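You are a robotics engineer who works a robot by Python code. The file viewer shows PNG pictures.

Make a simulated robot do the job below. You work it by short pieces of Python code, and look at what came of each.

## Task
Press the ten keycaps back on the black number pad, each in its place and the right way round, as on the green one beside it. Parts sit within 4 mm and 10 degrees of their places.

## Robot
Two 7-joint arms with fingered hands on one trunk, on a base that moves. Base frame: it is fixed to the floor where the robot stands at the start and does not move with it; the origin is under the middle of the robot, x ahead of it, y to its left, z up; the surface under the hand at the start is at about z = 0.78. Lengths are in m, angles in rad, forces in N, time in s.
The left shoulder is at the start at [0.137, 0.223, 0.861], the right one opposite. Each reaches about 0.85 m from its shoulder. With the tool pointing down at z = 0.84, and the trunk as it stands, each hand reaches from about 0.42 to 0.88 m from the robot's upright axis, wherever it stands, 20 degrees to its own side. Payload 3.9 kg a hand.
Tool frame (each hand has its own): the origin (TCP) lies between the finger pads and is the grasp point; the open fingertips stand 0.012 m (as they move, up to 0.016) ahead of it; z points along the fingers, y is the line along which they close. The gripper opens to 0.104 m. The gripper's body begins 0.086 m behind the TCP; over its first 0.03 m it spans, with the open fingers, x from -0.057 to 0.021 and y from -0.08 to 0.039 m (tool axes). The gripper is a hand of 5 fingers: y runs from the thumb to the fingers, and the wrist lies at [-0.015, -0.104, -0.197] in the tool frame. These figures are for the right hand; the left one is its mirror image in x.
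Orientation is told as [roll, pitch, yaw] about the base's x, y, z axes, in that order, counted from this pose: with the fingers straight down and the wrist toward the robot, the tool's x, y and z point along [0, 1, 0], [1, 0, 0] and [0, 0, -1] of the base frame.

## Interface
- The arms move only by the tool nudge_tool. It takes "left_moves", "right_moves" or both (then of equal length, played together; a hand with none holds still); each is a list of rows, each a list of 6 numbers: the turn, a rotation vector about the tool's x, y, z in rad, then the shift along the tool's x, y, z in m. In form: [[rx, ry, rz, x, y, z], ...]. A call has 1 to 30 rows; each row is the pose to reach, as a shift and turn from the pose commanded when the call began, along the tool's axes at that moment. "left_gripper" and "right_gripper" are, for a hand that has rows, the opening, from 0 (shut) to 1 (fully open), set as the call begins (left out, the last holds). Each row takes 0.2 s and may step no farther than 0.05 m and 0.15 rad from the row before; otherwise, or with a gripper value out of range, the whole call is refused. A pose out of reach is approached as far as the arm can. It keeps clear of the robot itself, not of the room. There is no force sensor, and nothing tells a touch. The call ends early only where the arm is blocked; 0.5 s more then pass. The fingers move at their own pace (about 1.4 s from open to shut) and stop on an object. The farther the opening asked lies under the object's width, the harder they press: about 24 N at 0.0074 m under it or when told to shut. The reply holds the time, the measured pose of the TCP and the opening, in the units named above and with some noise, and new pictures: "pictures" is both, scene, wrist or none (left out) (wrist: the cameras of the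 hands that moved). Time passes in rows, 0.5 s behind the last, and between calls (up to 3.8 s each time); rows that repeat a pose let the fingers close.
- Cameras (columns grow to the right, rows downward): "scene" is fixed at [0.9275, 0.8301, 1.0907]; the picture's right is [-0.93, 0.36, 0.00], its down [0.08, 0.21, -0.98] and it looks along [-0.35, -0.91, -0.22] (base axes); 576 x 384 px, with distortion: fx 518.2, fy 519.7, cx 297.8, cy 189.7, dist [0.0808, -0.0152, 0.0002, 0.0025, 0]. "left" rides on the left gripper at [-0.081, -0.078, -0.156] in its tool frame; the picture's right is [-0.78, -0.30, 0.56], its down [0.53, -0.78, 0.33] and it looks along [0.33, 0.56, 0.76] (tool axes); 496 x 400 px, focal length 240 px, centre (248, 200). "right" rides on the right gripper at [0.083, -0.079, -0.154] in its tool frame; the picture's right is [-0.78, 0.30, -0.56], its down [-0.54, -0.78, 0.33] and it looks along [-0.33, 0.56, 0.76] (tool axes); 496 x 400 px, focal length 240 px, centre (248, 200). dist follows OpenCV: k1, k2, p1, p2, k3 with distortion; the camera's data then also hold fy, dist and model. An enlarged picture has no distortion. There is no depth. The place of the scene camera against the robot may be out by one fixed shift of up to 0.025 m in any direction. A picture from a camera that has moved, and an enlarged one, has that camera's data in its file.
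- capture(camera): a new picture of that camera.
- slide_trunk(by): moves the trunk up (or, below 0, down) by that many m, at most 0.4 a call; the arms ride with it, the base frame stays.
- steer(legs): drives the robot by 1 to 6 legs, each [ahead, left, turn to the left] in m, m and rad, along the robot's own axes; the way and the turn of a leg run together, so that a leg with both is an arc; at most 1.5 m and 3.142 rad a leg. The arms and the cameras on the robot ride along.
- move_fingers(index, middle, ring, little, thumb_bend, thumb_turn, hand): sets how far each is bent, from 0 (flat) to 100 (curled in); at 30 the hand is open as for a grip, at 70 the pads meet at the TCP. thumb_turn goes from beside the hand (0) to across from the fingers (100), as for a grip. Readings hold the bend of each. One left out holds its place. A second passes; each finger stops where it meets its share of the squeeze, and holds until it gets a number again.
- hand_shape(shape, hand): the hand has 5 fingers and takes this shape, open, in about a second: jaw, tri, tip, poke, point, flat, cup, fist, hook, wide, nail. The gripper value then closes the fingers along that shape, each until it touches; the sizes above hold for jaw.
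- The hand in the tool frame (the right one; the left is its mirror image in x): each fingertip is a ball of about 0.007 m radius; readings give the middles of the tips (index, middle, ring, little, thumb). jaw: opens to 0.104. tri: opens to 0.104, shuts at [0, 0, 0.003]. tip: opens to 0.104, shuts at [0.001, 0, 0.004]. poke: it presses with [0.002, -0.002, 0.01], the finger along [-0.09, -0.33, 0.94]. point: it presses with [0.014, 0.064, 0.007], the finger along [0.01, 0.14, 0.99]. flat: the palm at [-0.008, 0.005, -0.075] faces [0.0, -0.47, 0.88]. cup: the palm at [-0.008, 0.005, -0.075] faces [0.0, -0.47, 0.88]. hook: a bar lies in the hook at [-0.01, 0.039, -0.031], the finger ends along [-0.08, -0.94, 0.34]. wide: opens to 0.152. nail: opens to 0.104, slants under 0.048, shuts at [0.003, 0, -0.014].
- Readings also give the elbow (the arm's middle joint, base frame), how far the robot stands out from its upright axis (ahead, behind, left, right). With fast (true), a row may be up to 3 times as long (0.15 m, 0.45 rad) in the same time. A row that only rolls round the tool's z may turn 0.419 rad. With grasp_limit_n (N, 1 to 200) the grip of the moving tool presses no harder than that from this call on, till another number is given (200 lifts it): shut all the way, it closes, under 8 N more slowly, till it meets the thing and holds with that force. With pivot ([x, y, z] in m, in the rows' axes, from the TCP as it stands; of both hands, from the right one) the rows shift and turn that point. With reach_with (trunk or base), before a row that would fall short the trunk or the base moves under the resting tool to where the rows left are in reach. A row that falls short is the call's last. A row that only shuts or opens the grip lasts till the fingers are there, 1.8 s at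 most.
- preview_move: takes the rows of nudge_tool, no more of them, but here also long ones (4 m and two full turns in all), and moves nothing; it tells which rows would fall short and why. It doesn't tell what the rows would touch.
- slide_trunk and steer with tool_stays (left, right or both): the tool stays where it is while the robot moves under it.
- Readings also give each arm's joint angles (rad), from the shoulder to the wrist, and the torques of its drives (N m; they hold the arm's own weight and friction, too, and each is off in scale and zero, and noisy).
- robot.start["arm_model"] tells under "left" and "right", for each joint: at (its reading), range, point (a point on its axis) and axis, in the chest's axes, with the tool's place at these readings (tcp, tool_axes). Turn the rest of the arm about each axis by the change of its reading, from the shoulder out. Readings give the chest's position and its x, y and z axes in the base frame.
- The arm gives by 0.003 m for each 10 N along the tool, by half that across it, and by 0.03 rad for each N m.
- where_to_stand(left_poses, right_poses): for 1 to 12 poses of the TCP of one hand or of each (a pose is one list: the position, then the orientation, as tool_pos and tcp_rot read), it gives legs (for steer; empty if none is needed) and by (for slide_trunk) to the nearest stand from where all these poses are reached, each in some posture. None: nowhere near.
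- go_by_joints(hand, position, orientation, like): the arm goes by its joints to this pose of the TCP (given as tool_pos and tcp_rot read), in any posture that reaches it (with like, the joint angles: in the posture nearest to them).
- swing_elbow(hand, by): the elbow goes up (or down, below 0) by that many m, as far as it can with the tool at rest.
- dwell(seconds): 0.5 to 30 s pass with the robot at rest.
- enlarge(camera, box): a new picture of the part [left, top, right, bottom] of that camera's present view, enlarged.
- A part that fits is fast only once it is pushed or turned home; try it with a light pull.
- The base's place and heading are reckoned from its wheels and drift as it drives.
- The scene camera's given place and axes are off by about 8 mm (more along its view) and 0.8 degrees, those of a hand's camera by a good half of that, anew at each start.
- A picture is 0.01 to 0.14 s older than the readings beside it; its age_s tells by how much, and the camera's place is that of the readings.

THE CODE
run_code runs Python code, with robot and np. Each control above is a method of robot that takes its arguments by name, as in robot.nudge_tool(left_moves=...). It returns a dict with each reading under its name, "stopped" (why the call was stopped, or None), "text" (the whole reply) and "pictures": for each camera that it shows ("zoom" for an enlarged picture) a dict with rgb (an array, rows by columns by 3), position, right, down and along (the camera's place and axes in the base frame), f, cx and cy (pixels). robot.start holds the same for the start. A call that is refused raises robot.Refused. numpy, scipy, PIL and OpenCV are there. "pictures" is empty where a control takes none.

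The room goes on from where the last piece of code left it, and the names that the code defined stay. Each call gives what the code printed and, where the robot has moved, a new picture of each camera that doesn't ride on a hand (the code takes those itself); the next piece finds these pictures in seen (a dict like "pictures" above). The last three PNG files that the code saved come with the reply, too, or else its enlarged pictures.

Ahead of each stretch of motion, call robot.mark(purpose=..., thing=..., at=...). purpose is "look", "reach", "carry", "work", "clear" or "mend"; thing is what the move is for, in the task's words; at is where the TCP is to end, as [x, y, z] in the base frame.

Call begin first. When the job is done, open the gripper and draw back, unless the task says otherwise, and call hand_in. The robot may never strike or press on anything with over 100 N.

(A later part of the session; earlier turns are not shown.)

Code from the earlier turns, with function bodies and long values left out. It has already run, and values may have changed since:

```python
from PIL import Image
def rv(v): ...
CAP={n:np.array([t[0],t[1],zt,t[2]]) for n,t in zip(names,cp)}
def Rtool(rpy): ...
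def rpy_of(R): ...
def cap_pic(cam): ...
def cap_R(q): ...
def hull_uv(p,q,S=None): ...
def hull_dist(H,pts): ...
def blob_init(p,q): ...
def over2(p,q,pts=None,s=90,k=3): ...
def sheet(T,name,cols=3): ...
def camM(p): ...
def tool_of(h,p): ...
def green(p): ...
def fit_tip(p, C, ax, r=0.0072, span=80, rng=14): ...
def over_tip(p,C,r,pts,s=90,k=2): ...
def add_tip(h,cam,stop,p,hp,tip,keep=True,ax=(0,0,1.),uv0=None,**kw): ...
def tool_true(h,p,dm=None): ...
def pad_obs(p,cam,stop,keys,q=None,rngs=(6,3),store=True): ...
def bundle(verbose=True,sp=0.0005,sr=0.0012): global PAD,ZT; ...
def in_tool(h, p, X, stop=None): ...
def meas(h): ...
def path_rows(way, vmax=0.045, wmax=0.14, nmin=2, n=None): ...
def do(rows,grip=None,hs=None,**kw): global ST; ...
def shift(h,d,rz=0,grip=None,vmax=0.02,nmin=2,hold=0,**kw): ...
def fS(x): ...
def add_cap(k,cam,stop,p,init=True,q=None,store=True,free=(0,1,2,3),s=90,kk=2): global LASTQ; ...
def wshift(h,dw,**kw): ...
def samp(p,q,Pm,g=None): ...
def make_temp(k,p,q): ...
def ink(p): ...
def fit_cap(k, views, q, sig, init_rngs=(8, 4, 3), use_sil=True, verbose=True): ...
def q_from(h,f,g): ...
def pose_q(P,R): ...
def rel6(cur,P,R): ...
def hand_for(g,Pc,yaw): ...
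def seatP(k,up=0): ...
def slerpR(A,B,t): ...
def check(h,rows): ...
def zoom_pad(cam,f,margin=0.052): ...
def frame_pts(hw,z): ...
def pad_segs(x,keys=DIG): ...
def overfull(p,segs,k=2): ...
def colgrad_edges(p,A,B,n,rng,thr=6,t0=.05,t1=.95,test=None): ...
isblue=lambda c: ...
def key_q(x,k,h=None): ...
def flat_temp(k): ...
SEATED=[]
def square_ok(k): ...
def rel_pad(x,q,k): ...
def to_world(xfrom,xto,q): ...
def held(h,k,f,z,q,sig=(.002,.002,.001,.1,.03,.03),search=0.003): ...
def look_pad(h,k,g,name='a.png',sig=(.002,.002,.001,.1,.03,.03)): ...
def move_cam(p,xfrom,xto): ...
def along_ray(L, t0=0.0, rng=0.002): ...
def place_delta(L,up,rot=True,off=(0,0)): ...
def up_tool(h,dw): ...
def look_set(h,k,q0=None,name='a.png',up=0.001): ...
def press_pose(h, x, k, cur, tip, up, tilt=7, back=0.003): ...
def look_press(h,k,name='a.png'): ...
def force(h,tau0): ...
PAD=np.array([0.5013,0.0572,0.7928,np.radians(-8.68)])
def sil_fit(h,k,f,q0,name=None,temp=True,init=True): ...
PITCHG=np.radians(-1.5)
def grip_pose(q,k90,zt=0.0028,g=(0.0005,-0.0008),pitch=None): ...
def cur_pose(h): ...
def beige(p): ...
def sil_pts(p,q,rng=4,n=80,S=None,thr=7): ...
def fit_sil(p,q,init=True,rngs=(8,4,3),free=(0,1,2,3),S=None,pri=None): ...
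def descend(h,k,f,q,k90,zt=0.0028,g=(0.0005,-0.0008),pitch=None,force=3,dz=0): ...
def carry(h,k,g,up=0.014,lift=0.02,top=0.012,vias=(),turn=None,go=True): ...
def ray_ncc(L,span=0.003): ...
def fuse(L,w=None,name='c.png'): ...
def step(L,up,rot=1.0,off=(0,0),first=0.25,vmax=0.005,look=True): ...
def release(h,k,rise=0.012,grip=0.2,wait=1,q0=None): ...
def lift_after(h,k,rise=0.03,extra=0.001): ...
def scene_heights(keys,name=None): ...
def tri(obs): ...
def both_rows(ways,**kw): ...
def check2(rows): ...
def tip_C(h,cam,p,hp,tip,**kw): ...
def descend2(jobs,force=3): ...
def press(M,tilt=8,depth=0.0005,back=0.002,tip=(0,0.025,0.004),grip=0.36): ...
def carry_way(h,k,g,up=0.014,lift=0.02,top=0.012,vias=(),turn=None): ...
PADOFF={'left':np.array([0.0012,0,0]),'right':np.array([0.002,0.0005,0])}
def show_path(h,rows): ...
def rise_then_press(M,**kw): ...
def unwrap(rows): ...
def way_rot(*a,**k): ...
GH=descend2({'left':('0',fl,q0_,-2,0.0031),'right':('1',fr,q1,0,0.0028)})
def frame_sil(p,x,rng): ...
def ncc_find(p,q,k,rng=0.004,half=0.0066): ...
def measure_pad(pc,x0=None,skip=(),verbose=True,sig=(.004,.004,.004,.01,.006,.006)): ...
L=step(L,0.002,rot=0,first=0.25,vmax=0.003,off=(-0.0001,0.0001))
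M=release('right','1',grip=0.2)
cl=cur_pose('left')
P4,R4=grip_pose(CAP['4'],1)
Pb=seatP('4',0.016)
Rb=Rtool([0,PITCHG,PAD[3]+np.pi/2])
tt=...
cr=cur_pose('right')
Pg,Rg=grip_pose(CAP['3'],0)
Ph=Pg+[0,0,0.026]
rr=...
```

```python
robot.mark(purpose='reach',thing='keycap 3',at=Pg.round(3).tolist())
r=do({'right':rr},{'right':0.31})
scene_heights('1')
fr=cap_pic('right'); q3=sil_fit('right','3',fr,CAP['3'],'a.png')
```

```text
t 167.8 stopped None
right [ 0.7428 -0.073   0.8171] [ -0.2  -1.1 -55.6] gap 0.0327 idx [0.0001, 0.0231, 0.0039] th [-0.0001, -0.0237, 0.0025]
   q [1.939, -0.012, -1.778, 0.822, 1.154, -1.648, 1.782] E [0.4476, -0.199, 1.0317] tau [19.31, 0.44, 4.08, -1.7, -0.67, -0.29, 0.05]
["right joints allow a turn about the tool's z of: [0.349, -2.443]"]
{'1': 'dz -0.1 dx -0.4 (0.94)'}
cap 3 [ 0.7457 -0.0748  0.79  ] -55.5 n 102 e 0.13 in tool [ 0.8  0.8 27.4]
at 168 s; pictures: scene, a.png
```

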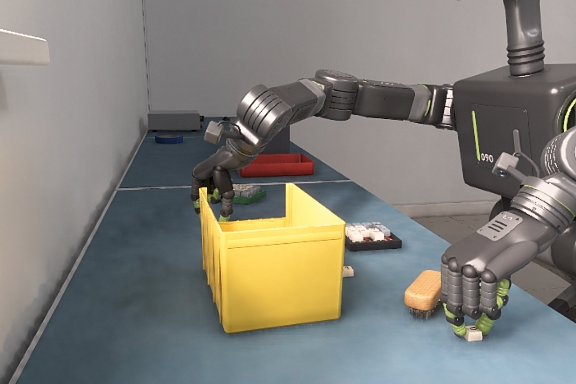

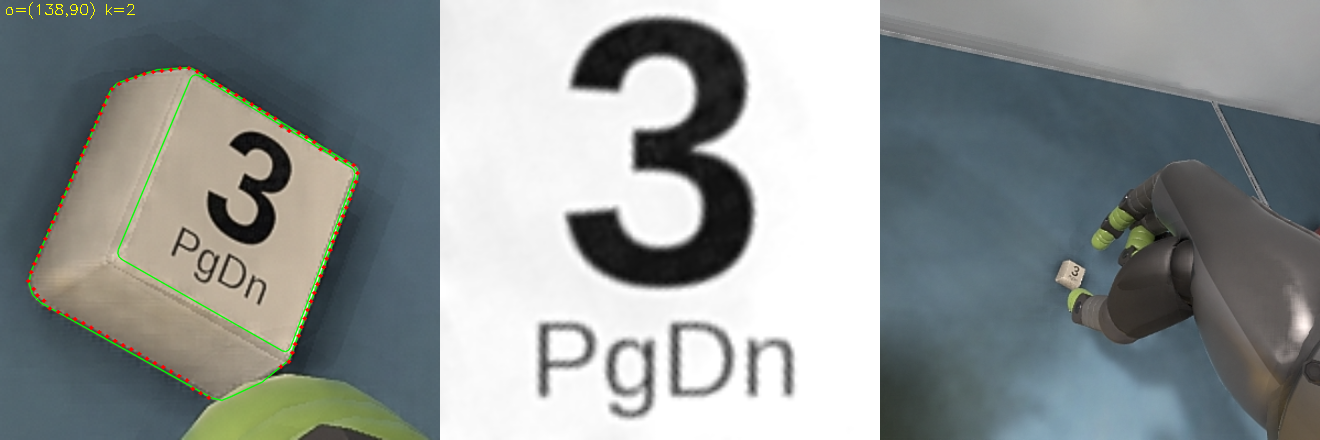

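```python
robot.mark(purpose='reach',thing='keycap 3',at=[0.7457,-0.0748,0.793])
GH.update(descend2({'right':('3',fr,q3,0,0.003)}))
print(GH['right'])
```

```text
right delta [-0.0085  0.003  -0.0001  0.0003  0.0013  0.0244]
t 168.9 stopped None
right [ 0.7437 -0.0744  0.7933] [  0.1  -1.5 -55.7] gap 0.0327 idx [0.0001, 0.0231, 0.0039] th [-0.0001, -0.0237, 0.0025]
   q [1.899, -0.007, -1.787, 0.834, 1.124, -1.621, 1.812] E [0.4495, -0.2059, 1.017] tau [19.42, 1.19, 4.01, -1.31, -0.74, -0.31, 0.04]
["right joints allow a turn about the tool's z of: [0.349, -2.443]"]
t 170.5 stopped None
right [ 0.7437 -0.0744  0.7935] [  0.1  -1.5 -55.7] gap 0.0129 idx [0.0009, 0.0119, 0.0037] th [0.0002, -0.0149, 0.0029]
   q [1.899, -0.007, -1.787, 0.833, 1.124, -1.621, 1.812] E [0.4495, -0.2059, 1.017] tau [19.48, 0.5, 4.07, -1.3, -0.7, -0.23, 0.01]
["right joints allow a turn about the tool's z of: [0.349, -2.443]"]
cap 3 [ 0.7464 -0.0722  0.7902] [-53.6   0.2  -1.1] sd [0.02 0.12 0.17] [0.1 0.2 0.2] n [(53, 955)] rms 0.3
   ncc 0.95 in tool [ 1.64 -0.92  2.93] tilt [-179.8   -0.4   87.9]
(array([ 0.0016, -0.0009,  0.0029]), array([[ 0.0361,  0.9993, -0.0035],
       [ 0.9993, -0.0361,  0.0063],
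       [ 0.0062, -0.0037, -1.    ]]))
at 170 s; pictures: scene, b.png
```

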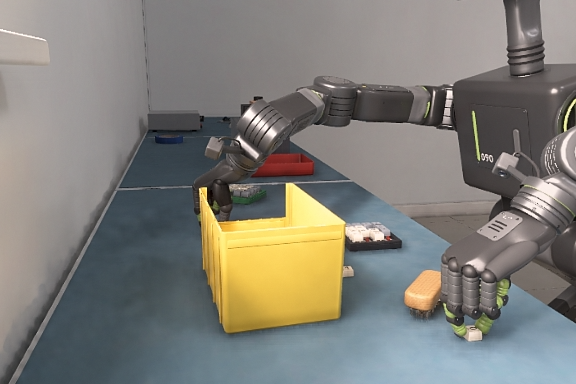

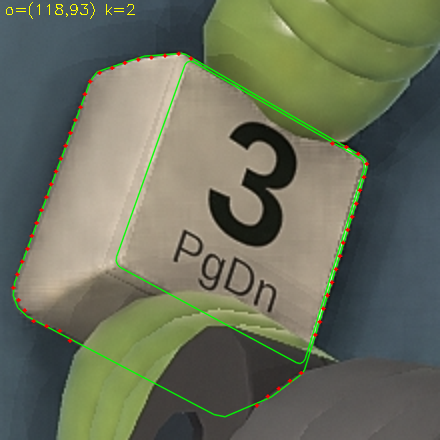

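```python
way,Pt=carry_way('right','3',GH['right'],up=0.017,lift=0.02,top=0.014)
rows=path_rows(way,vmax=0.042); check('right',rows); show_path('right',rows); print(Pt, seatP('3'))
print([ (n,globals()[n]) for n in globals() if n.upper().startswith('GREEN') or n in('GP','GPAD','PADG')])
```

```text
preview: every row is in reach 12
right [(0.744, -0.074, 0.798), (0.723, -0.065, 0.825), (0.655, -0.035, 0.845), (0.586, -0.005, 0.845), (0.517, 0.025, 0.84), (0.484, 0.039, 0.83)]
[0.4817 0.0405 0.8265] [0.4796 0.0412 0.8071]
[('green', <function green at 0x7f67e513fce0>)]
at 170 s; pictures: scene
```

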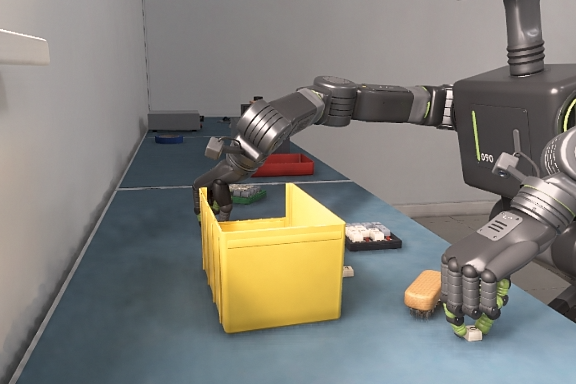

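```python
robot.mark(purpose='carry',thing='keycap 3',at=[0.480,0.041,0.819])
do({'right':rows})
L=fuse(look_pad('right','3',GH['right']))
```

```text
t 173.4 stopped None
right [0.4808 0.0386 0.8261] [ -0.3  -0.6 -10.8] gap 0.013 idx [0.0009, 0.0119, 0.0037] th [0.0002, -0.0149, 0.0029]
   q [2.08, 0.138, -1.684, 2.032, 1.192, -1.71, 2.059] E [0.4394, -0.2508, 1.0731] tau [13.43, 1.76, 6.0, -1.42, -0.54, -0.39, -0.03]
["right joints allow a turn about the tool's z of: [1.396, -4.538]"]
pad [0.5031 0.0585 0.7937] [-8.88 -0.24  0.15] sd [0.09 0.08 0.18] {'=': 0.06, '.': 0.08, '5': 0.03, '6': 0.01, '9': 0.05, '2': 0.02, '8': 0.08, '7': 0.23, '1': 0.25} sq 8 frame [24, 13]
cap 3 [0.4826 0.0405 0.8228] [-9.3  0.1 -0.3] sd [0.05 0.06 0.11] [0.1 0.2 0.2] n [(54, 946)] rms 0.3
   ncc 0.93 in tool [ 1.92 -0.55  3.18] tilt [-179.5   -0.2   88.5]
>> cap vs seat (mm) [ 1.42 -2.07 14.71] yaw,tilt [-0.4  0.3 -0.5]
digit: ray shift mm -2.2 ncc 0.9 seen 0.91 -> vs seat [ 0.55 -1.2  16.53]
ray shift mm -1.68 n 76 med 0.49 -> vs seat [ 0.76 -1.4  16.1 ]
== fused [ 0.62 -1.26 16.4 ] [-0.4  0.3 -0.5] in tool [ 2.7 -1.4  1.5]
at 173 s; pictures: scene, a.png
```

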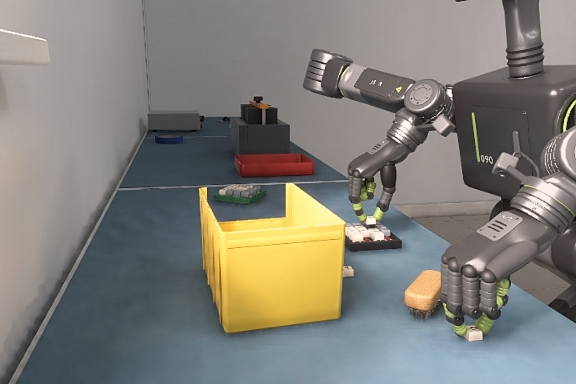

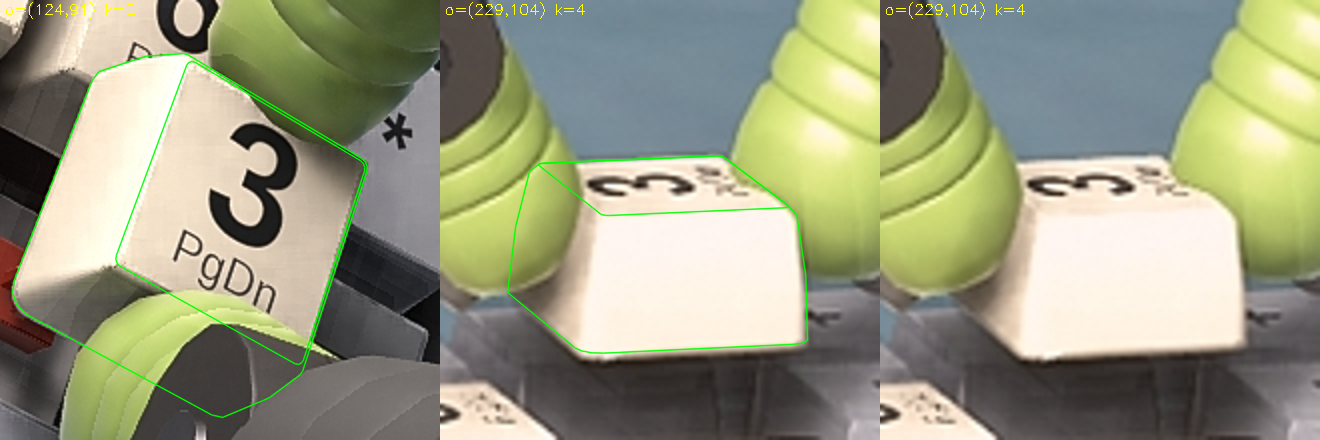

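```python
L=step(L,0.0105,off=(-0.0003,-0.0003))
```

```text
t 174.5 stopped None
right [0.4804 0.0392 0.8194] [ -0.5  -0.1 -10.3] gap 0.013 idx [0.0009, 0.0119, 0.0037] th [0.0002, -0.0149, 0.0029]
   q [2.068, 0.136, -1.689, 2.03, 1.183, -1.7, 2.054] E [0.44, -0.2498, 1.0687] tau [13.48, 1.94, 5.61, -1.49, -0.73, -0.3, -0.06]
["right joints allow a turn about the tool's z of: [1.396, -4.538]"]
pad [0.5031 0.0586 0.7948] [-8.74 -0.07  0.06] sd [0.11 0.08 0.21] {'*': 0.15, '.': 0.11, '5': 0.02, '9': 0.04, '2': 0.04, '8': 0.06, '7': 0.22, '1': 0.23} sq 8 frame [23, 6]
cap 3 [0.4815 0.042  0.818 ] [-8.7  0.1  0.4] sd [0.05 0.07 0.12] [0.1 0.2 0.2] n [(54, 944)] rms 0.28
   ncc 0.93 in tool [ 1.97 -0.6   3.08] tilt [-179.6   -0.4   88.5]
>> cap vs seat (mm) [ 0.21 -0.7   8.87] yaw,tilt [0.1 0.1 0.3]
digit: ray shift mm -1.8 ncc 0.9 seen 0.93 -> vs seat [-0.49  0.01 10.37]
ray shift mm 0.13 n 67 med 0.49 -> vs seat [ 0.26 -0.75  8.77]
== fused [-0.49  0.01 10.37] [0.1 0.1 0.3] in tool [ 2.7 -1.3  1.6]
at 175 s; pictures: scene, a.png
```

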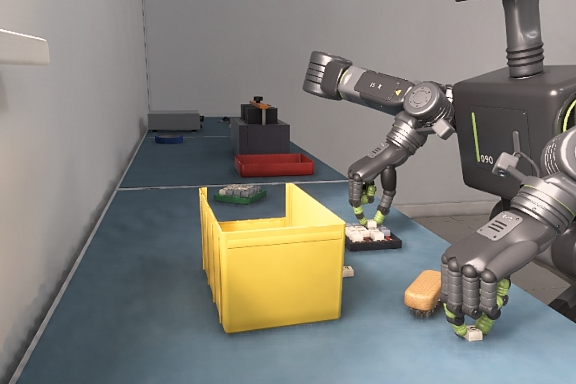

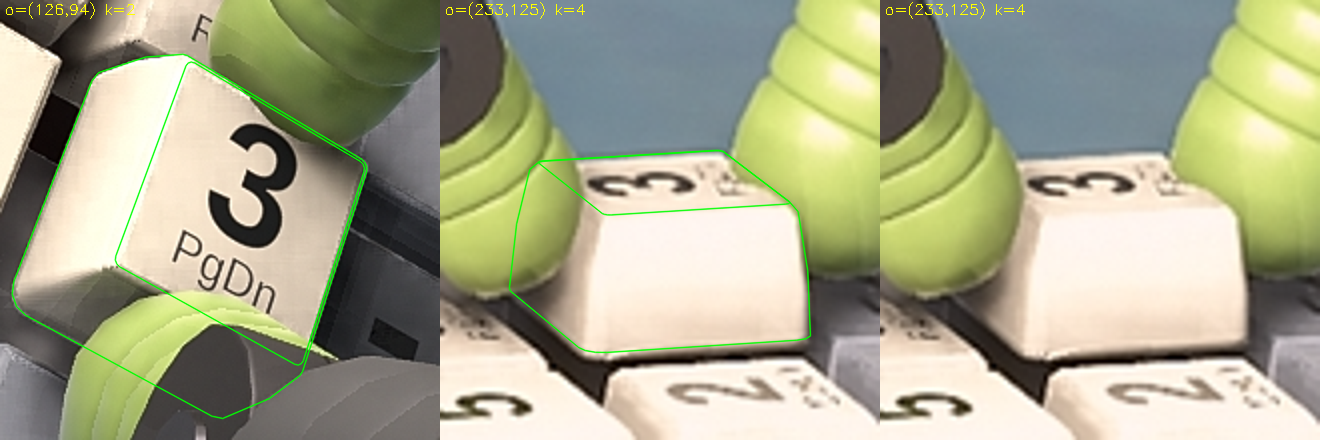

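```python
L=step(L,0.0090,off=(-0.00035,-0.00005),rot=0.0,first=0.5)
```

```text
t 175.2 stopped None
right [0.4793 0.0394 0.8182] [ -0.5  -0.1 -10.3] gap 0.013 idx [0.0009, 0.0119, 0.0037] th [0.0002, -0.0149, 0.0029]
   q [2.065, 0.136, -1.691, 2.03, 1.18, -1.698, 2.058] E [0.441, -0.246, 1.0672] tau [13.49, 0.9, 5.83, -1.03, -0.64, -0.34, 0.04]
["right joints allow a turn about the tool's z of: [1.396, -4.538]"]
pad [0.5028 0.0588 0.7938] [-8.75  0.08 -0.01] sd [0.11 0.08 0.21] {'*': 0.08, '.': 0.11, '5': 0.05, '9': 0.09, '2': 0.04, '8': 0.08, '7': 0.22, '1': 0.22} sq 8 frame [23]
cap 3 [0.4812 0.0423 0.816 ] [-8.7 -0.   0.3] sd [0.05 0.07 0.12] [0.1 0.2 0.2] n [(54, 947)] rms 0.3
   ncc 0.93 in tool [ 1.94 -0.58  3.13] tilt [-179.7   -0.3   88.5]
>> cap vs seat (mm) [ 0.19 -0.51  8.02] yaw,tilt [ 0.  -0.1  0.3]
digit: ray shift mm -1.5 ncc 0.83 seen 0.92 -> vs seat [-0.39  0.09  9.27]
ray shift mm -1.15 n 76 med 0.24 -> vs seat [-0.25 -0.05  8.97]
== fused [-0.35  0.04  9.18] [ 0.  -0.1  0.3] in tool [ 2.5 -1.1  2. ]
at 175 s; pictures: scene, a.png
```

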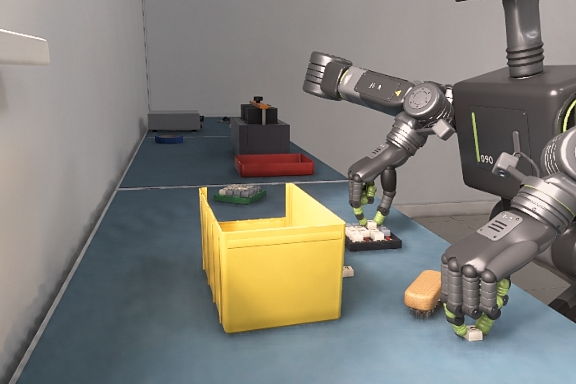

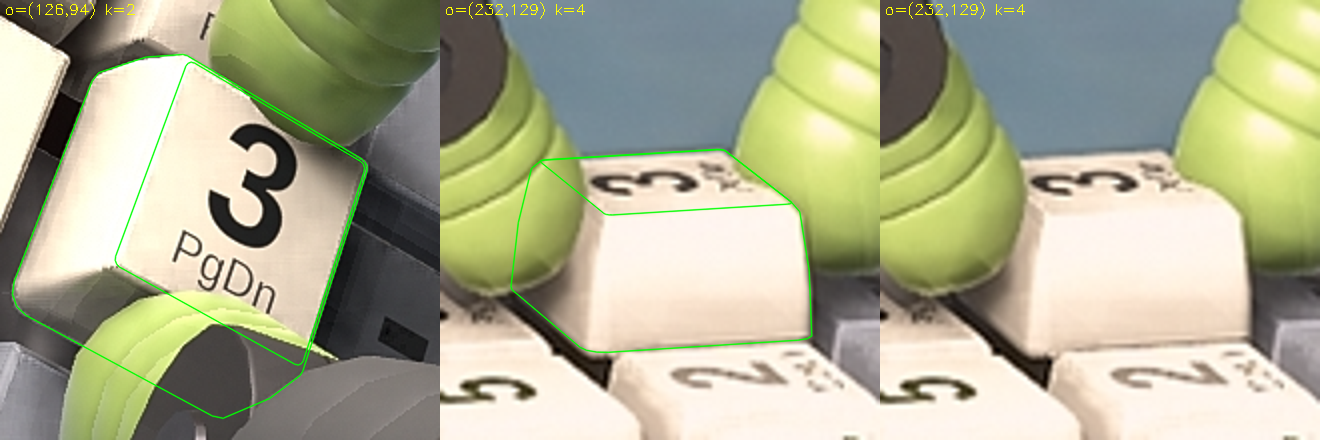

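```python
robot.mark(purpose='clear',thing='keycap 3',at=[0.479,0.039,0.818])
do({'right':np.zeros((1,6))},{'right':0.19}); M=look_set('right','3'); ray_ncc(M)
```

```text
t 176.4 stopped None
right [0.4792 0.0396 0.8183] [ -0.5  -0.1 -10.3] gap 0.0184 idx [0.0001, 0.0159, 0.0037] th [-0.0005, -0.0182, 0.0029]
   q [2.065, 0.136, -1.691, 2.03, 1.18, -1.698, 2.056] E [0.441, -0.246, 1.0672] tau [13.51, 1.25, 5.59, -1.13, -0.59, -0.4, 0.01]
["right joints allow a turn about the tool's z of: [1.396, -4.538]"]
pad [0.5028 0.0588 0.7938] [-8.7   0.08  0.01] sd [0.1  0.08 0.2 ] {'*': 0.04, '-': 0.06, '.': 0.07, '5': 0.05, '2': 0.02, '8': 0.12, '7': 0.24, '1': 0.24} sq 8 frame [23]
cap 3 [0.4817 0.0415 0.8071] [-7.8  0.  -0.6] sd [0.05 0.07 0.14] [0.1 0.2 0.2] n [(55, 988)] rms 0.37
>> ncc 0.95 cap vs seat (mm) [ 0.83 -1.23 -1.02] yaw,tilt [ 0.9 -0.1 -0.6]
digit: ray shift mm -2.6 ncc 0.85 seen 1.0 -> vs seat [-0.14 -0.23  1.17]
at 176 s; pictures: scene, a.png
```

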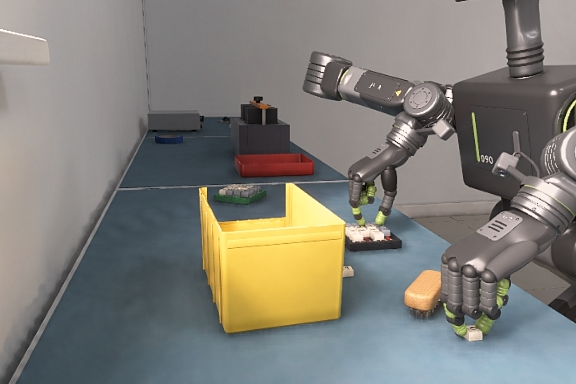

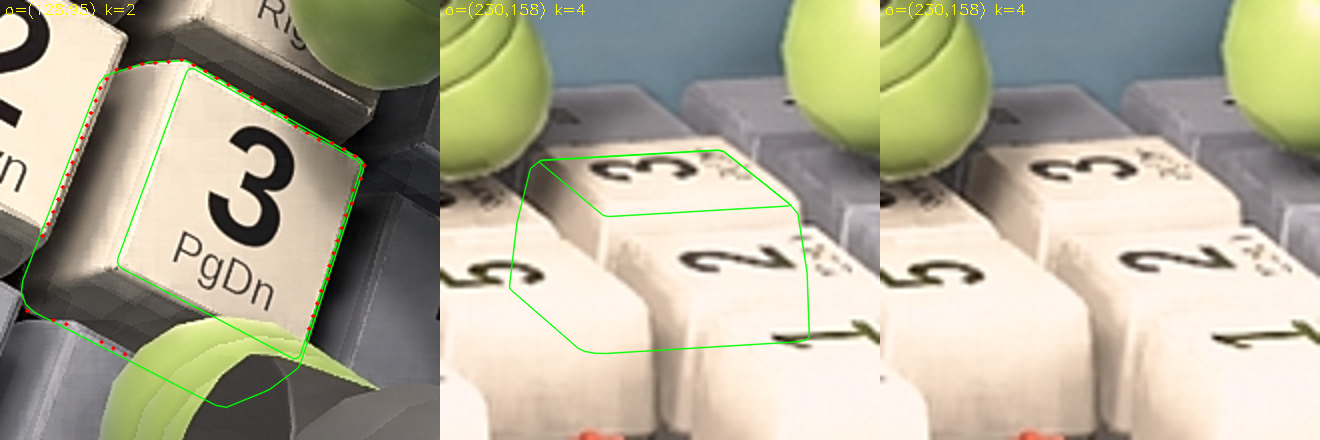

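```python
rise_then_press(M)
```

```text
t 177.3 stopped None
right [0.4794 0.0403 0.8246] [ -0.6   0.  -10.3] gap 0.0191 idx [0.0006, 0.017, 0.0042] th [-0.0005, -0.0182, 0.0029]
   q [2.073, 0.134, -1.681, 2.026, 1.194, -1.707, 2.047] E [0.4371, -0.2497, 1.0733] tau [14.28, 1.06, 5.97, -1.33, -0.61, -0.48, -0.01]
["right joints allow a turn about the tool's z of: [1.396, -4.538]"]
pad [0.5017 0.0598 0.7926] [-8.74 -0.37 -0.  ] sd [0.1  0.09 0.21] {'*': 0.11, '-': 0.07, '.': 0.12, '5': 0.04, '9': 0.06, '2': 0.05, '8': 0.09, '7': 0.26, '1': 0.19} sq 8 frame [23, 9]
t 179.5 stopped None
right [0.4549 0.048  0.8189] [  0.    7.7 -10.3] gap 0.0368 idx [0.0, 0.0244, 0.0044] th [-0.0001, -0.0268, 0.0029]
   q [2.046, 0.141, -1.637, 2.018, 1.299, -1.679, 2.04] E [0.4402, -0.2492, 1.0607] tau [10.87, 1.35, 4.17, -0.83, 0.23, -0.15, -0.12]
["right joints allow a turn about the tool's z of: [1.571, -4.538]"]
pad [0.5033 0.0583 0.7931] [-8.67  0.02  0.19] sd [0.09 0.08 0.18] {'+': 0.11, '=': 0.03, '.': 0.03, '5': 0.03, '9': 0.04, '2': 0.01, '8': 0.08, '7': 0.22, '1': 0.27} sq 8 frame [22]
index ball vs seat [-1.5  0.4  2.5] force [-1.3  0.2 -7.3]
at 180 s; pictures: scene, b.png
```

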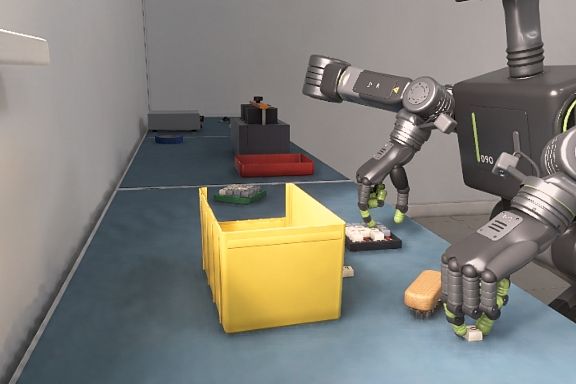

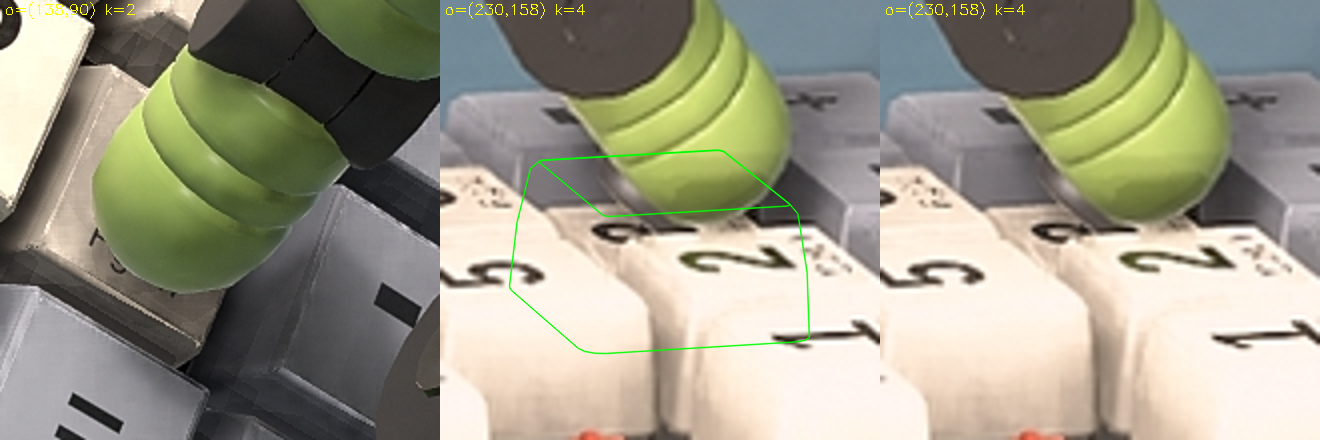

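```python
SEATED.append('3')
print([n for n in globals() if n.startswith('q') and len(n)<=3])
try: print(CAPS)
except Exception as e: print(e)
q4=np.array([0.593,0.174,0.7905,np.radians(-102.1)])
Pg,Rg=grip_pose(q4,1,g=(0.0005,-0.0005)); Ph=Pg+[0,0,0.026]
cur=cur_pose('right')
pts=[cur[0]+[0.001,0.001,0.022],np.r_[(cur[0]*0.5+Ph*0.5)[:2]+[-0.01,0.01],0.852],np.r_[Ph[:2]+[-0.012,-0.008],Ph[2]+0.012],Ph]
way=way_rot(cur,pts,Rg,[0,0.6,1,1]); rows=path_rows(way,vmax=0.04); check('right',rows); show_path('right',rows)
print(robot.preview_move(right_moves=[list(map(float,x)) for x in rows]+[list(map(float,rel6(cur,Pg,Rg)))])['text'])
print(robot.preview_move(right_moves=[list(map(float,x)) for x in rows]+[list(map(float,rel6(cur,seatP('4',0.03),Rtool([0,0,np.radians(81)]))))])['text'])
```

```text
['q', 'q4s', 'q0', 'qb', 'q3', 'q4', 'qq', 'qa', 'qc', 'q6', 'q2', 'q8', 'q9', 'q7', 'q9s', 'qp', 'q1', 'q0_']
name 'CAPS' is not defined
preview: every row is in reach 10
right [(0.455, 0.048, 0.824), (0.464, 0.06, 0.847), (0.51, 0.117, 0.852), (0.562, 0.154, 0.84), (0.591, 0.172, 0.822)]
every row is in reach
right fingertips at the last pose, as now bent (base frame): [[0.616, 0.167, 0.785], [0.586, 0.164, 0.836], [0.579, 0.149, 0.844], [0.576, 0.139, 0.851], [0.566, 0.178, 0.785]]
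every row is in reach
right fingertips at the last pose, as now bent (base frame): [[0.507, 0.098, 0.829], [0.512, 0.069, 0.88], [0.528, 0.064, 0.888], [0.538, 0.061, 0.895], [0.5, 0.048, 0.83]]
at 180 s; pictures: scene
```

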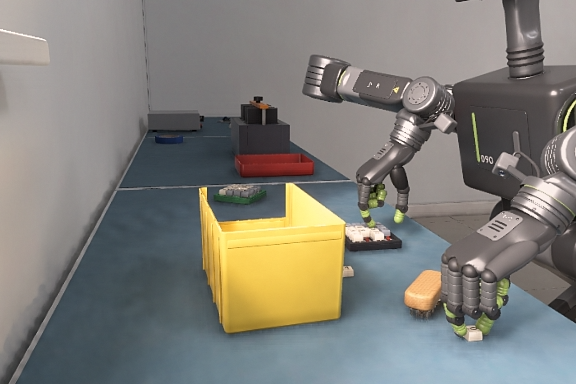

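```python
Ph=Pg+[-0.003,0,0.026]
pts=[cur[0]+[0.001,0.001,0.022],np.r_[(cur[0]*0.5+Ph*0.5)[:2]+[-0.01,0.01],0.852],np.r_[Ph[:2]+[-0.012,-0.008],Ph[2]+0.012],Ph]
way=way_rot(cur,pts,Rg,[0,0.6,1,1]); rows=path_rows(way,vmax=0.035)
robot.mark(purpose='reach',thing='keycap 4',at=Ph.round(3).tolist())
do({'right':rows},{'right':0.30})
fr=cap_pic('right'); Image.fromarray(fr['rgb']).resize((992,800)).save('b.png')
q4=sil_fit('right','4',fr,q4,'a.png')
scene_heights(['3','2','6','5'],'c.png')
```

```text
t 181.9 stopped None
right [0.5909 0.1728 0.8153] [ -0.1  -1.1 -11.7] gap 0.0301 idx [-0.0001, 0.0232, 0.0044] th [0.0, -0.0238, 0.003]
   q [1.923, -0.255, -1.648, 1.229, 1.04, -1.588, 1.696] E [0.4309, -0.12, 1.0272] tau [15.34, 1.13, 5.4, -0.84, -0.79, -0.08, 0.04]
["right joints allow a turn about the tool's z of: [0.349, -2.443]"]
cap 4 [0.5921 0.1736 0.7902] -102.0 n 105 e 0.15 in tool [ 1.4  1.5 24.2]
{'3': 'dz 1.5 dx -0.8 (0.31)', '2': 'dz 1.7 dx 0.8 (-0.12)', '6': 'dz 0.0 dx -0.4 (0.96)', '5': 'dz -0.1 dx -0.4 (0.95)'}
at 182 s; pictures: scene, b.png, a.png, c.png
```

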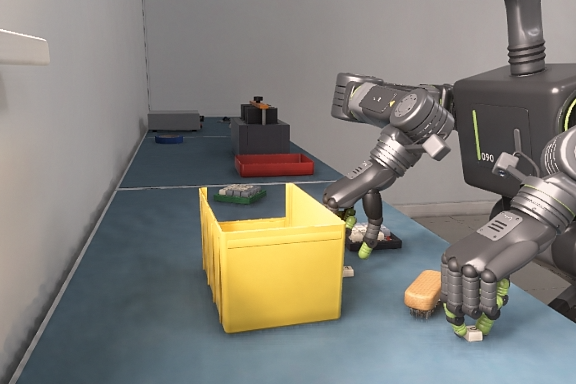

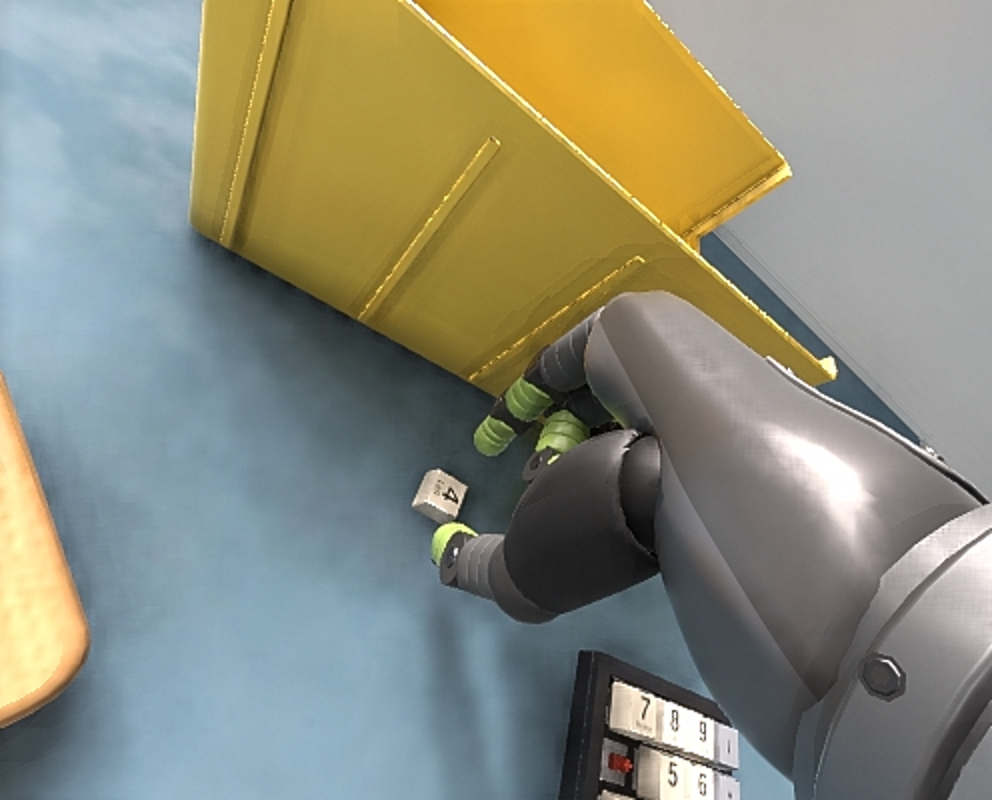

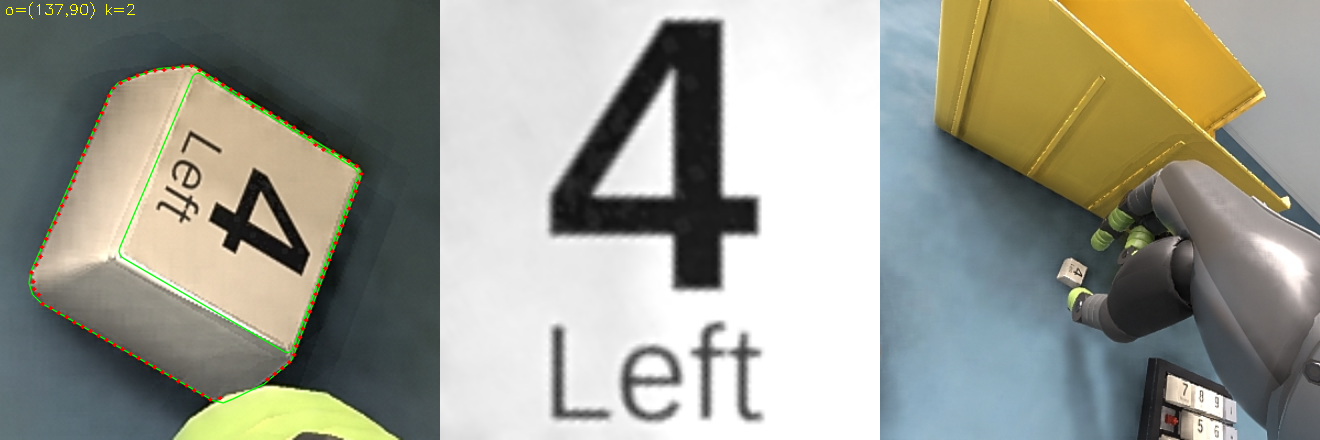

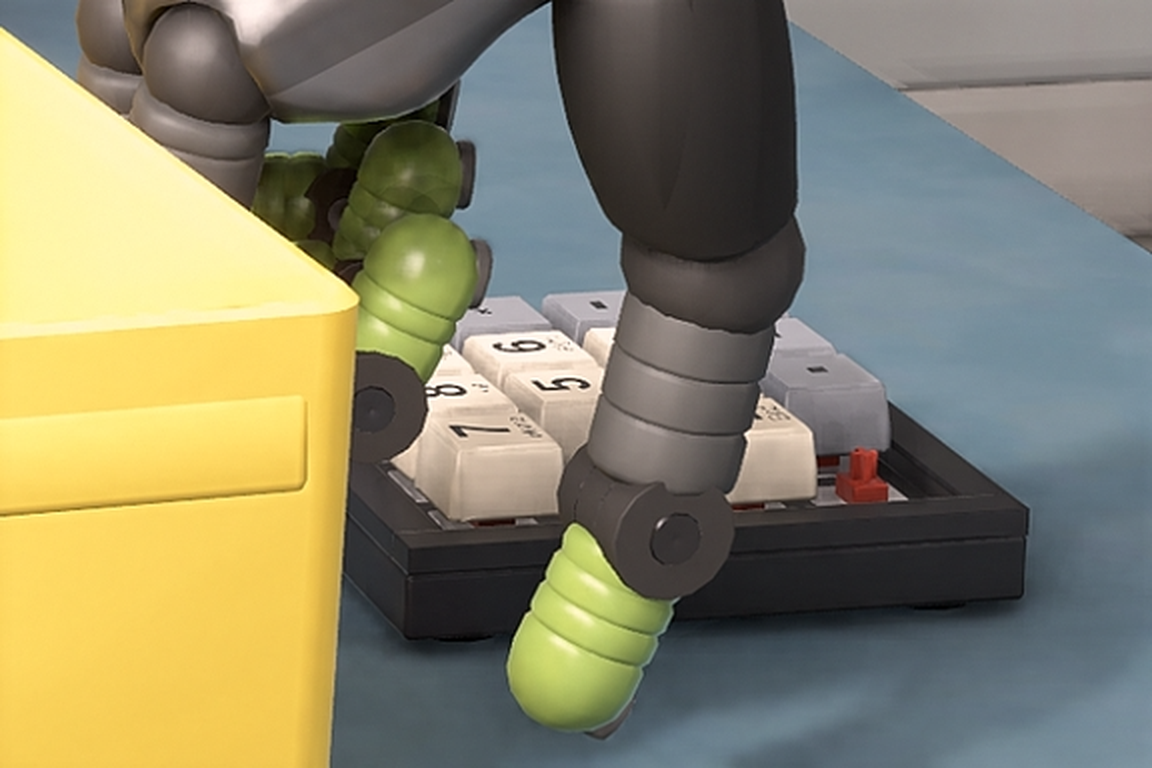

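```python
robot.mark(purpose='reach',thing='keycap 4',at=[0.592,0.174,0.793])
GH.update(descend2({'right':('4',fr,q4,1,0.0028)}))
scene_heights(['3','2','6','5'],'c.png')
```

```text
right delta [-0.0066 -0.      0.0059  0.0009  0.0019  0.0214]
t 183.2 stopped None
right [0.5916 0.172  0.7939] [ -0.3  -1.6 -12.3] gap 0.0301 idx [-0.0001, 0.0232, 0.0044] th [0.0, -0.0238, 0.003]
   q [1.862, -0.258, -1.639, 1.227, 0.969, -1.6, 1.703] E [0.4344, -0.1216, 1.0052] tau [15.49, 0.93, 5.55, -0.04, -0.7, -0.07, 0.01]
["right joints allow a turn about the tool's z of: [0.349, -2.443]"]
t 184.7 stopped None
right [0.5911 0.1724 0.7943] [ -0.4  -1.6 -12.3] gap 0.0066 idx [0.0008, 0.0116, 0.0054] th [-0.0001, -0.0145, 0.0031]
   q [1.862, -0.258, -1.639, 1.227, 0.969, -1.602, 1.703] E [0.4346, -0.1175, 1.0045] tau [15.57, 0.38, 5.32, -0.53, -0.6, -0.07, -0.02]
["right joints allow a turn about the tool's z of: [0.349, -2.443]"]
cap 4 [0.5912 0.1745 0.7899] [-100.5   -0.1   -0.4] sd [0.05 0.07 0.13] [0.1 0.2 0.2] n [(50, 918)] rms 0.33
   ncc 0.94 in tool [ 1.52 -1.27  3.12] tilt [178.4   0.1 178.4]
{'3': 'dz -1.7 dx -0.8 (-0.22)', '2': 'dz -2.0 dx -0.8 (0.06)', '6': 'dz 0.0 dx -0.4 (0.38)', '5': 'dz -0.1 dx -0.4 (0.36)'}
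at 185 s; pictures: scene, b.png, c.png
```

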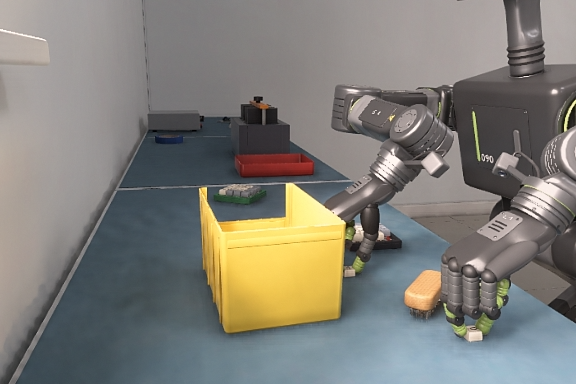

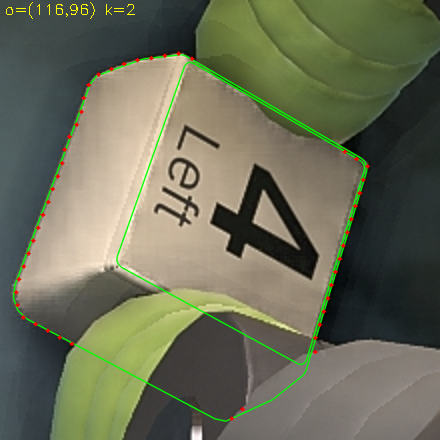

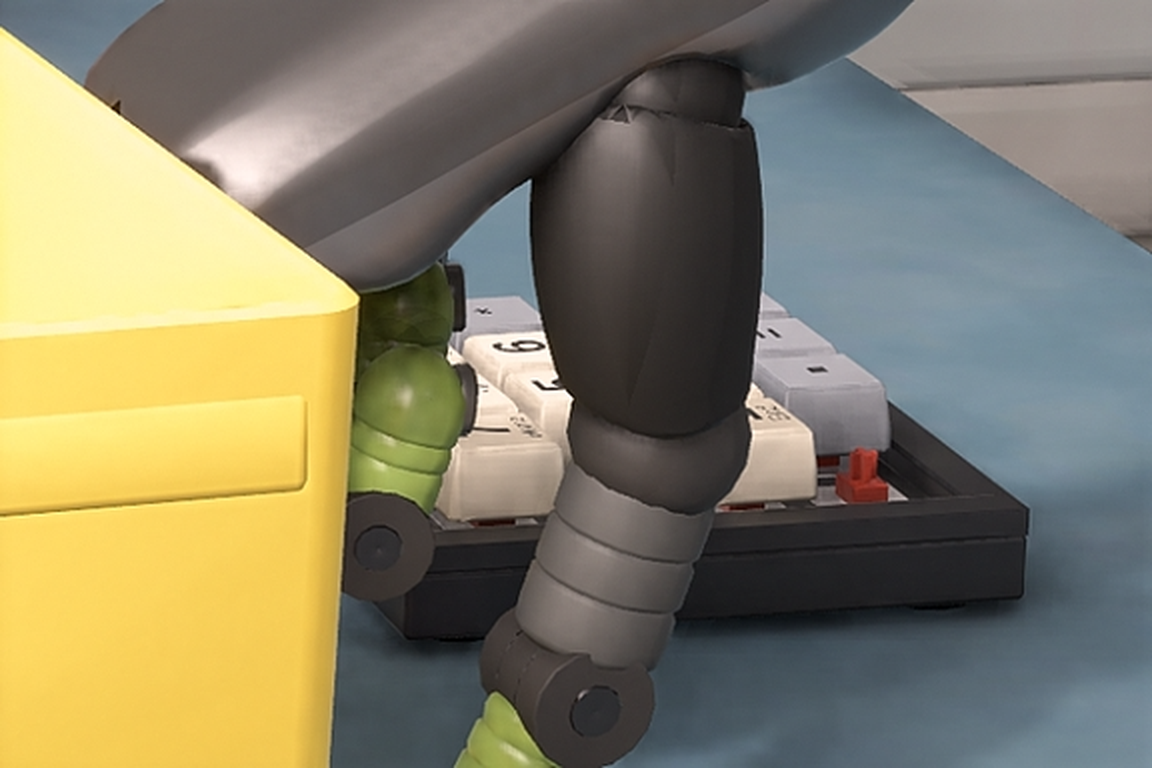

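```python
cur=cur_pose('right'); g=GH['right']; Pt,Rt=hand_for(g,seatP('4',0.016)+PADOFF['right'],PAD[3]); print(Pt,np.degrees(rpy_of(Rt)))
pts=[cur[0]+[-0.006,-0.002,0.02],np.array([0.555,0.145,0.838]),np.array([0.522,0.105,0.841]),Pt+[0.003,0.006,0.009],Pt]
way=way_rot(cur,pts,Rt,[0,0.25,0.7,0.97,1]); rows=path_rows(way,vmax=0.03); check('right',rows); show_path('right',rows)
hull=np.array([[x,y,z] for x in(-0.058,0.024) for y in(-0.068,0.045) for z in(-0.12,-0.02)])
for r in rows:
    P=cur[0]+cur[1]@r[3:]; R=cur[1]@rv(r[:3]); W=P+hull@R.T; print(round(np.degrees(rpy_of(R)[2])),W[:,0].max().round(3),end=' | ')
```

```text
[0.5074 0.0779 0.8257] [ 0.1386 -1.623  79.6756]
preview: every row is in reach 18
right [(0.591, 0.173, 0.798), (0.581, 0.168, 0.82), (0.563, 0.153, 0.835), (0.548, 0.138, 0.839), (0.537, 0.125, 0.84), (0.527, 0.112, 0.841), (0.519, 0.1, 0.841), (0.513, 0.09, 0.838), (0.508, 0.079, 0.828)]
-12 0.639 | -12 0.636 | -11 0.629 | -5 0.619 | 3 0.61 | 11 0.609 | 18 0.608 | 24 0.607 | 31 0.605 | 38 0.602 | 45 0.599 | 51 0.596 | 58 0.592 | 65 0.588 | 72 0.582 | 77 0.577 | 79 0.574 | 80 0.572 |
at 185 s; pictures: scene
```

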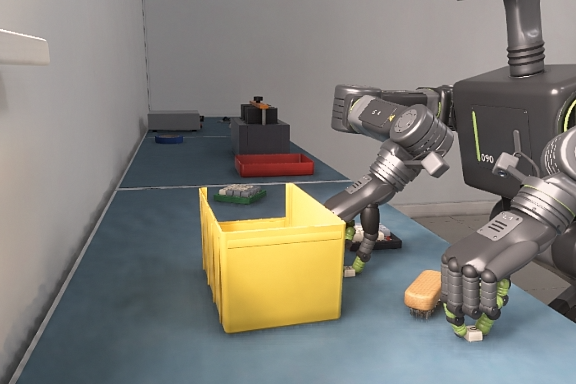

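```python
robot.mark(purpose='carry',thing='keycap 4',at=[0.505,0.077,0.816])
do({'right':rows})
L=fuse(look_pad('right','4',GH['right']))
scene_heights(['3','2','1'],'c.png')
```

```text
t 188.8 stopped None
right [0.5067 0.0783 0.8254] [ 0.2 -1.8 79.4] gap 0.0068 idx [0.0008, 0.0116, 0.0054] th [-0.0001, -0.0145, 0.0031]
   q [1.78, 0.386, -1.433, 1.799, 1.545, -1.021, 0.028] E [0.4325, -0.3298, 0.9792] tau [16.07, 0.64, 7.23, 0.12, -0.07, 0.68, 0.03]
["right joints allow a turn about the tool's z of: [2.967, -2.793]"]
pad [0.5001 0.0574 0.7926] [-8.59  0.25 -0.19] sd [0.11 0.12 0.21] {'/': 0.1, '*': 0.08, '-': 0.06, '+': 0.04, '=': 0.04, '.': 0.08, '6': 0.07, '9': 0.09, '2': 0.02, '1': 0.19, '3': 0.35} sq 4 frame [6, 20]
cap 4 [0.5041 0.0778 0.8207] [-9.3 -0.7  0.5] sd [0.08 0.06 0.14] [0.1 0.2 0.2] n [(45, 920)] rms 0.46
   ncc 0.92 in tool [ 1.83 -1.33  3.34] tilt [177.5  -0.2 178.9]
>> cap vs seat (mm) [ 0.98  1.85 13.74] yaw,tilt [-0.7 -1.   0.7]
digit: ray shift mm 2.4 ncc 0.05 seen 0.25 -> vs seat [ 1.92  2.81 11.75]
ray shift mm -1.17 n 50 med 0.51 -> vs seat [ 0.53  1.38 14.71]
== fused [ 0.66  1.52 14.42] [-0.7 -1.   0.7] in tool [ 2.1 -1.7  2.7]
{'3': 'dz -1.6 dx -0.2 (-0.10)', '2': 'dz -0.2 dx -0.4 (0.42)', '1': 'dz -0.1 dx -0.4 (0.92)'}
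at 189 s; pictures: scene, a.png, c.png
```

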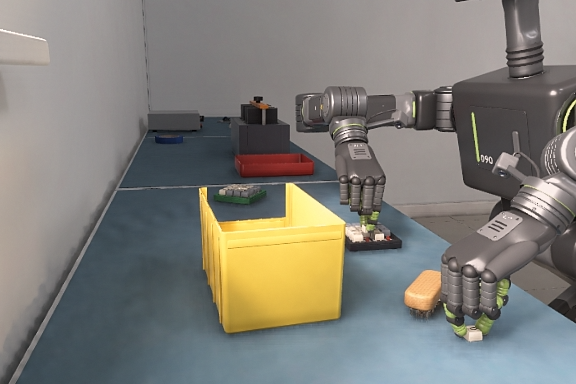

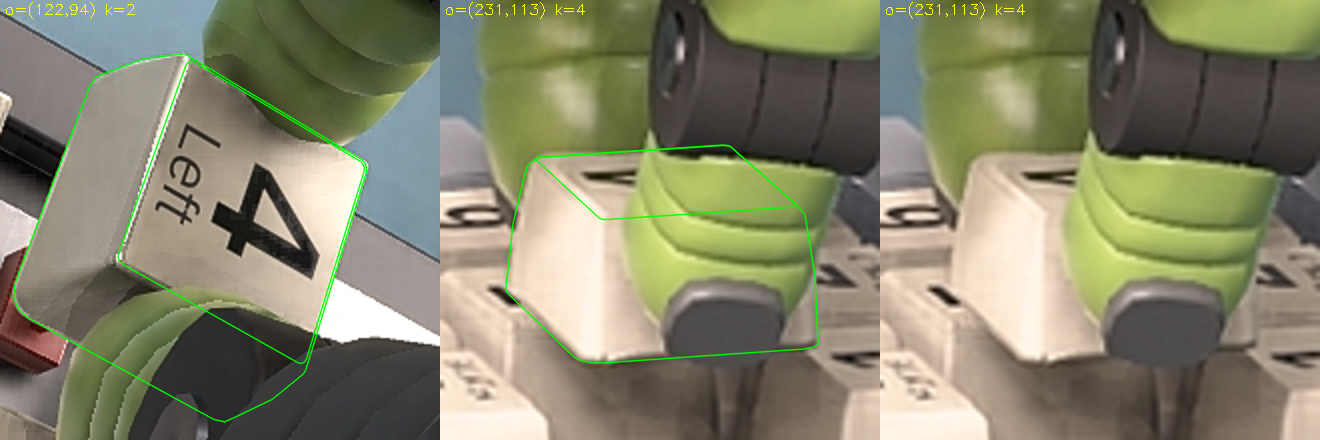

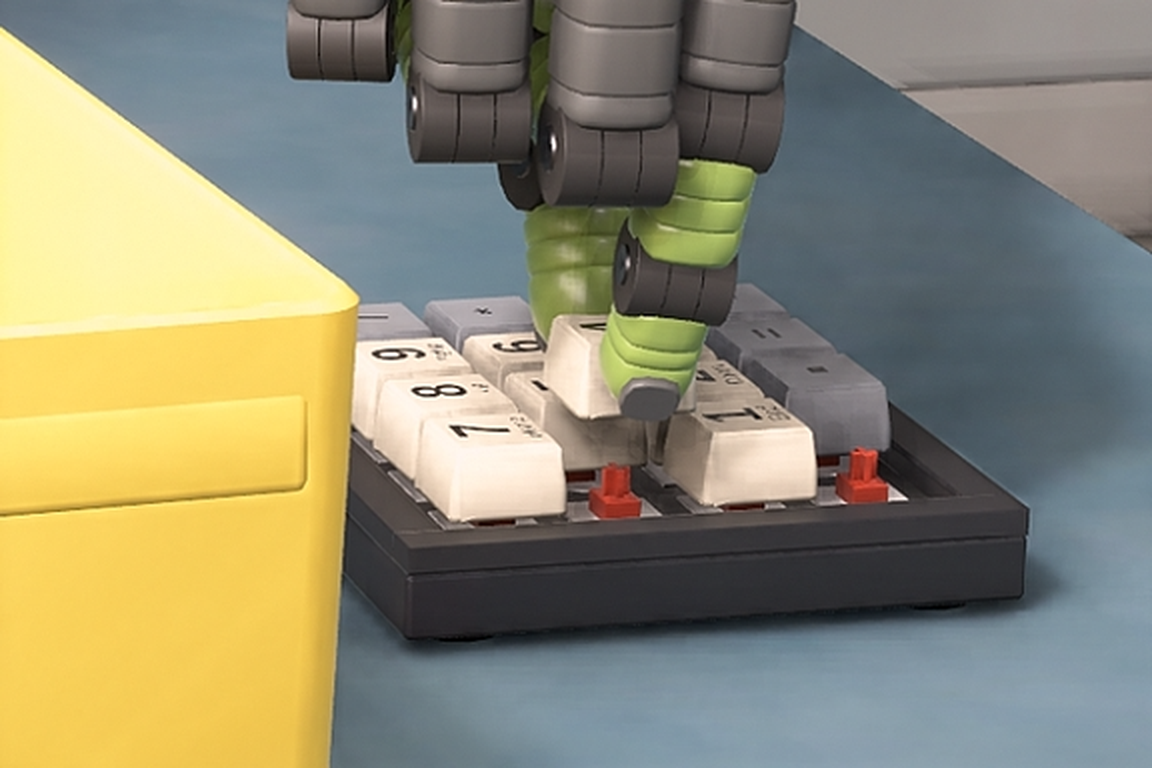

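```python
L=step(L,0.009,off=(-0.0002,0.0))
```

```text
t 189.7 stopped None
right [0.5079 0.0775 0.8193] [-0.4 -2.7 80.2] gap 0.0068 idx [0.0008, 0.0116, 0.0054] th [-0.0001, -0.0145, 0.0031]
   q [1.763, 0.401, -1.433, 1.817, 1.527, -0.998, 0.014] E [0.4294, -0.3329, 0.9771] tau [15.17, 0.85, 6.76, 0.3, -0.09, 0.81, -0.04]
["right joints allow a turn about the tool's z of: [2.967, -2.793]"]
pad [0.4997 0.0589 0.7934] [-8.62  0.4  -0.14] sd [0.09 0.1  0.17] {'/': 0.15, '*': 0.04, '-': 0.03, '+': 0.02, '=': 0.03, '.': 0.07, '6': 0.1, '2': 0.03, '1': 0.18, '3': 0.34} sq 4 frame [4, 21]
cap 4 [0.5032 0.0775 0.8167] [-8.7  0.  -0.2] sd [0.07 0.06 0.13] [0.1 0.2 0.2] n [(42, 920)] rms 0.44
   ncc 0.92 in tool [ 1.88 -1.36  3.24] tilt [177.2  -0.2 178.9]
>> cap vs seat (mm) [ 0.74 -0.    8.94] yaw,tilt [-0.1 -0.4 -0. ]
digit: ray shift mm 1.1 ncc 0.16 seen 0.25 -> vs seat [1.17 0.46 8.04]
ray shift mm 0.64 n 51 med 1.01 -> vs seat [0.99 0.27 8.41]
== fused [0.92 0.19 8.57] [-0.1 -0.4 -0. ] in tool [ 1.7 -1.2  3.6]
at 190 s; pictures: scene, a.png
```

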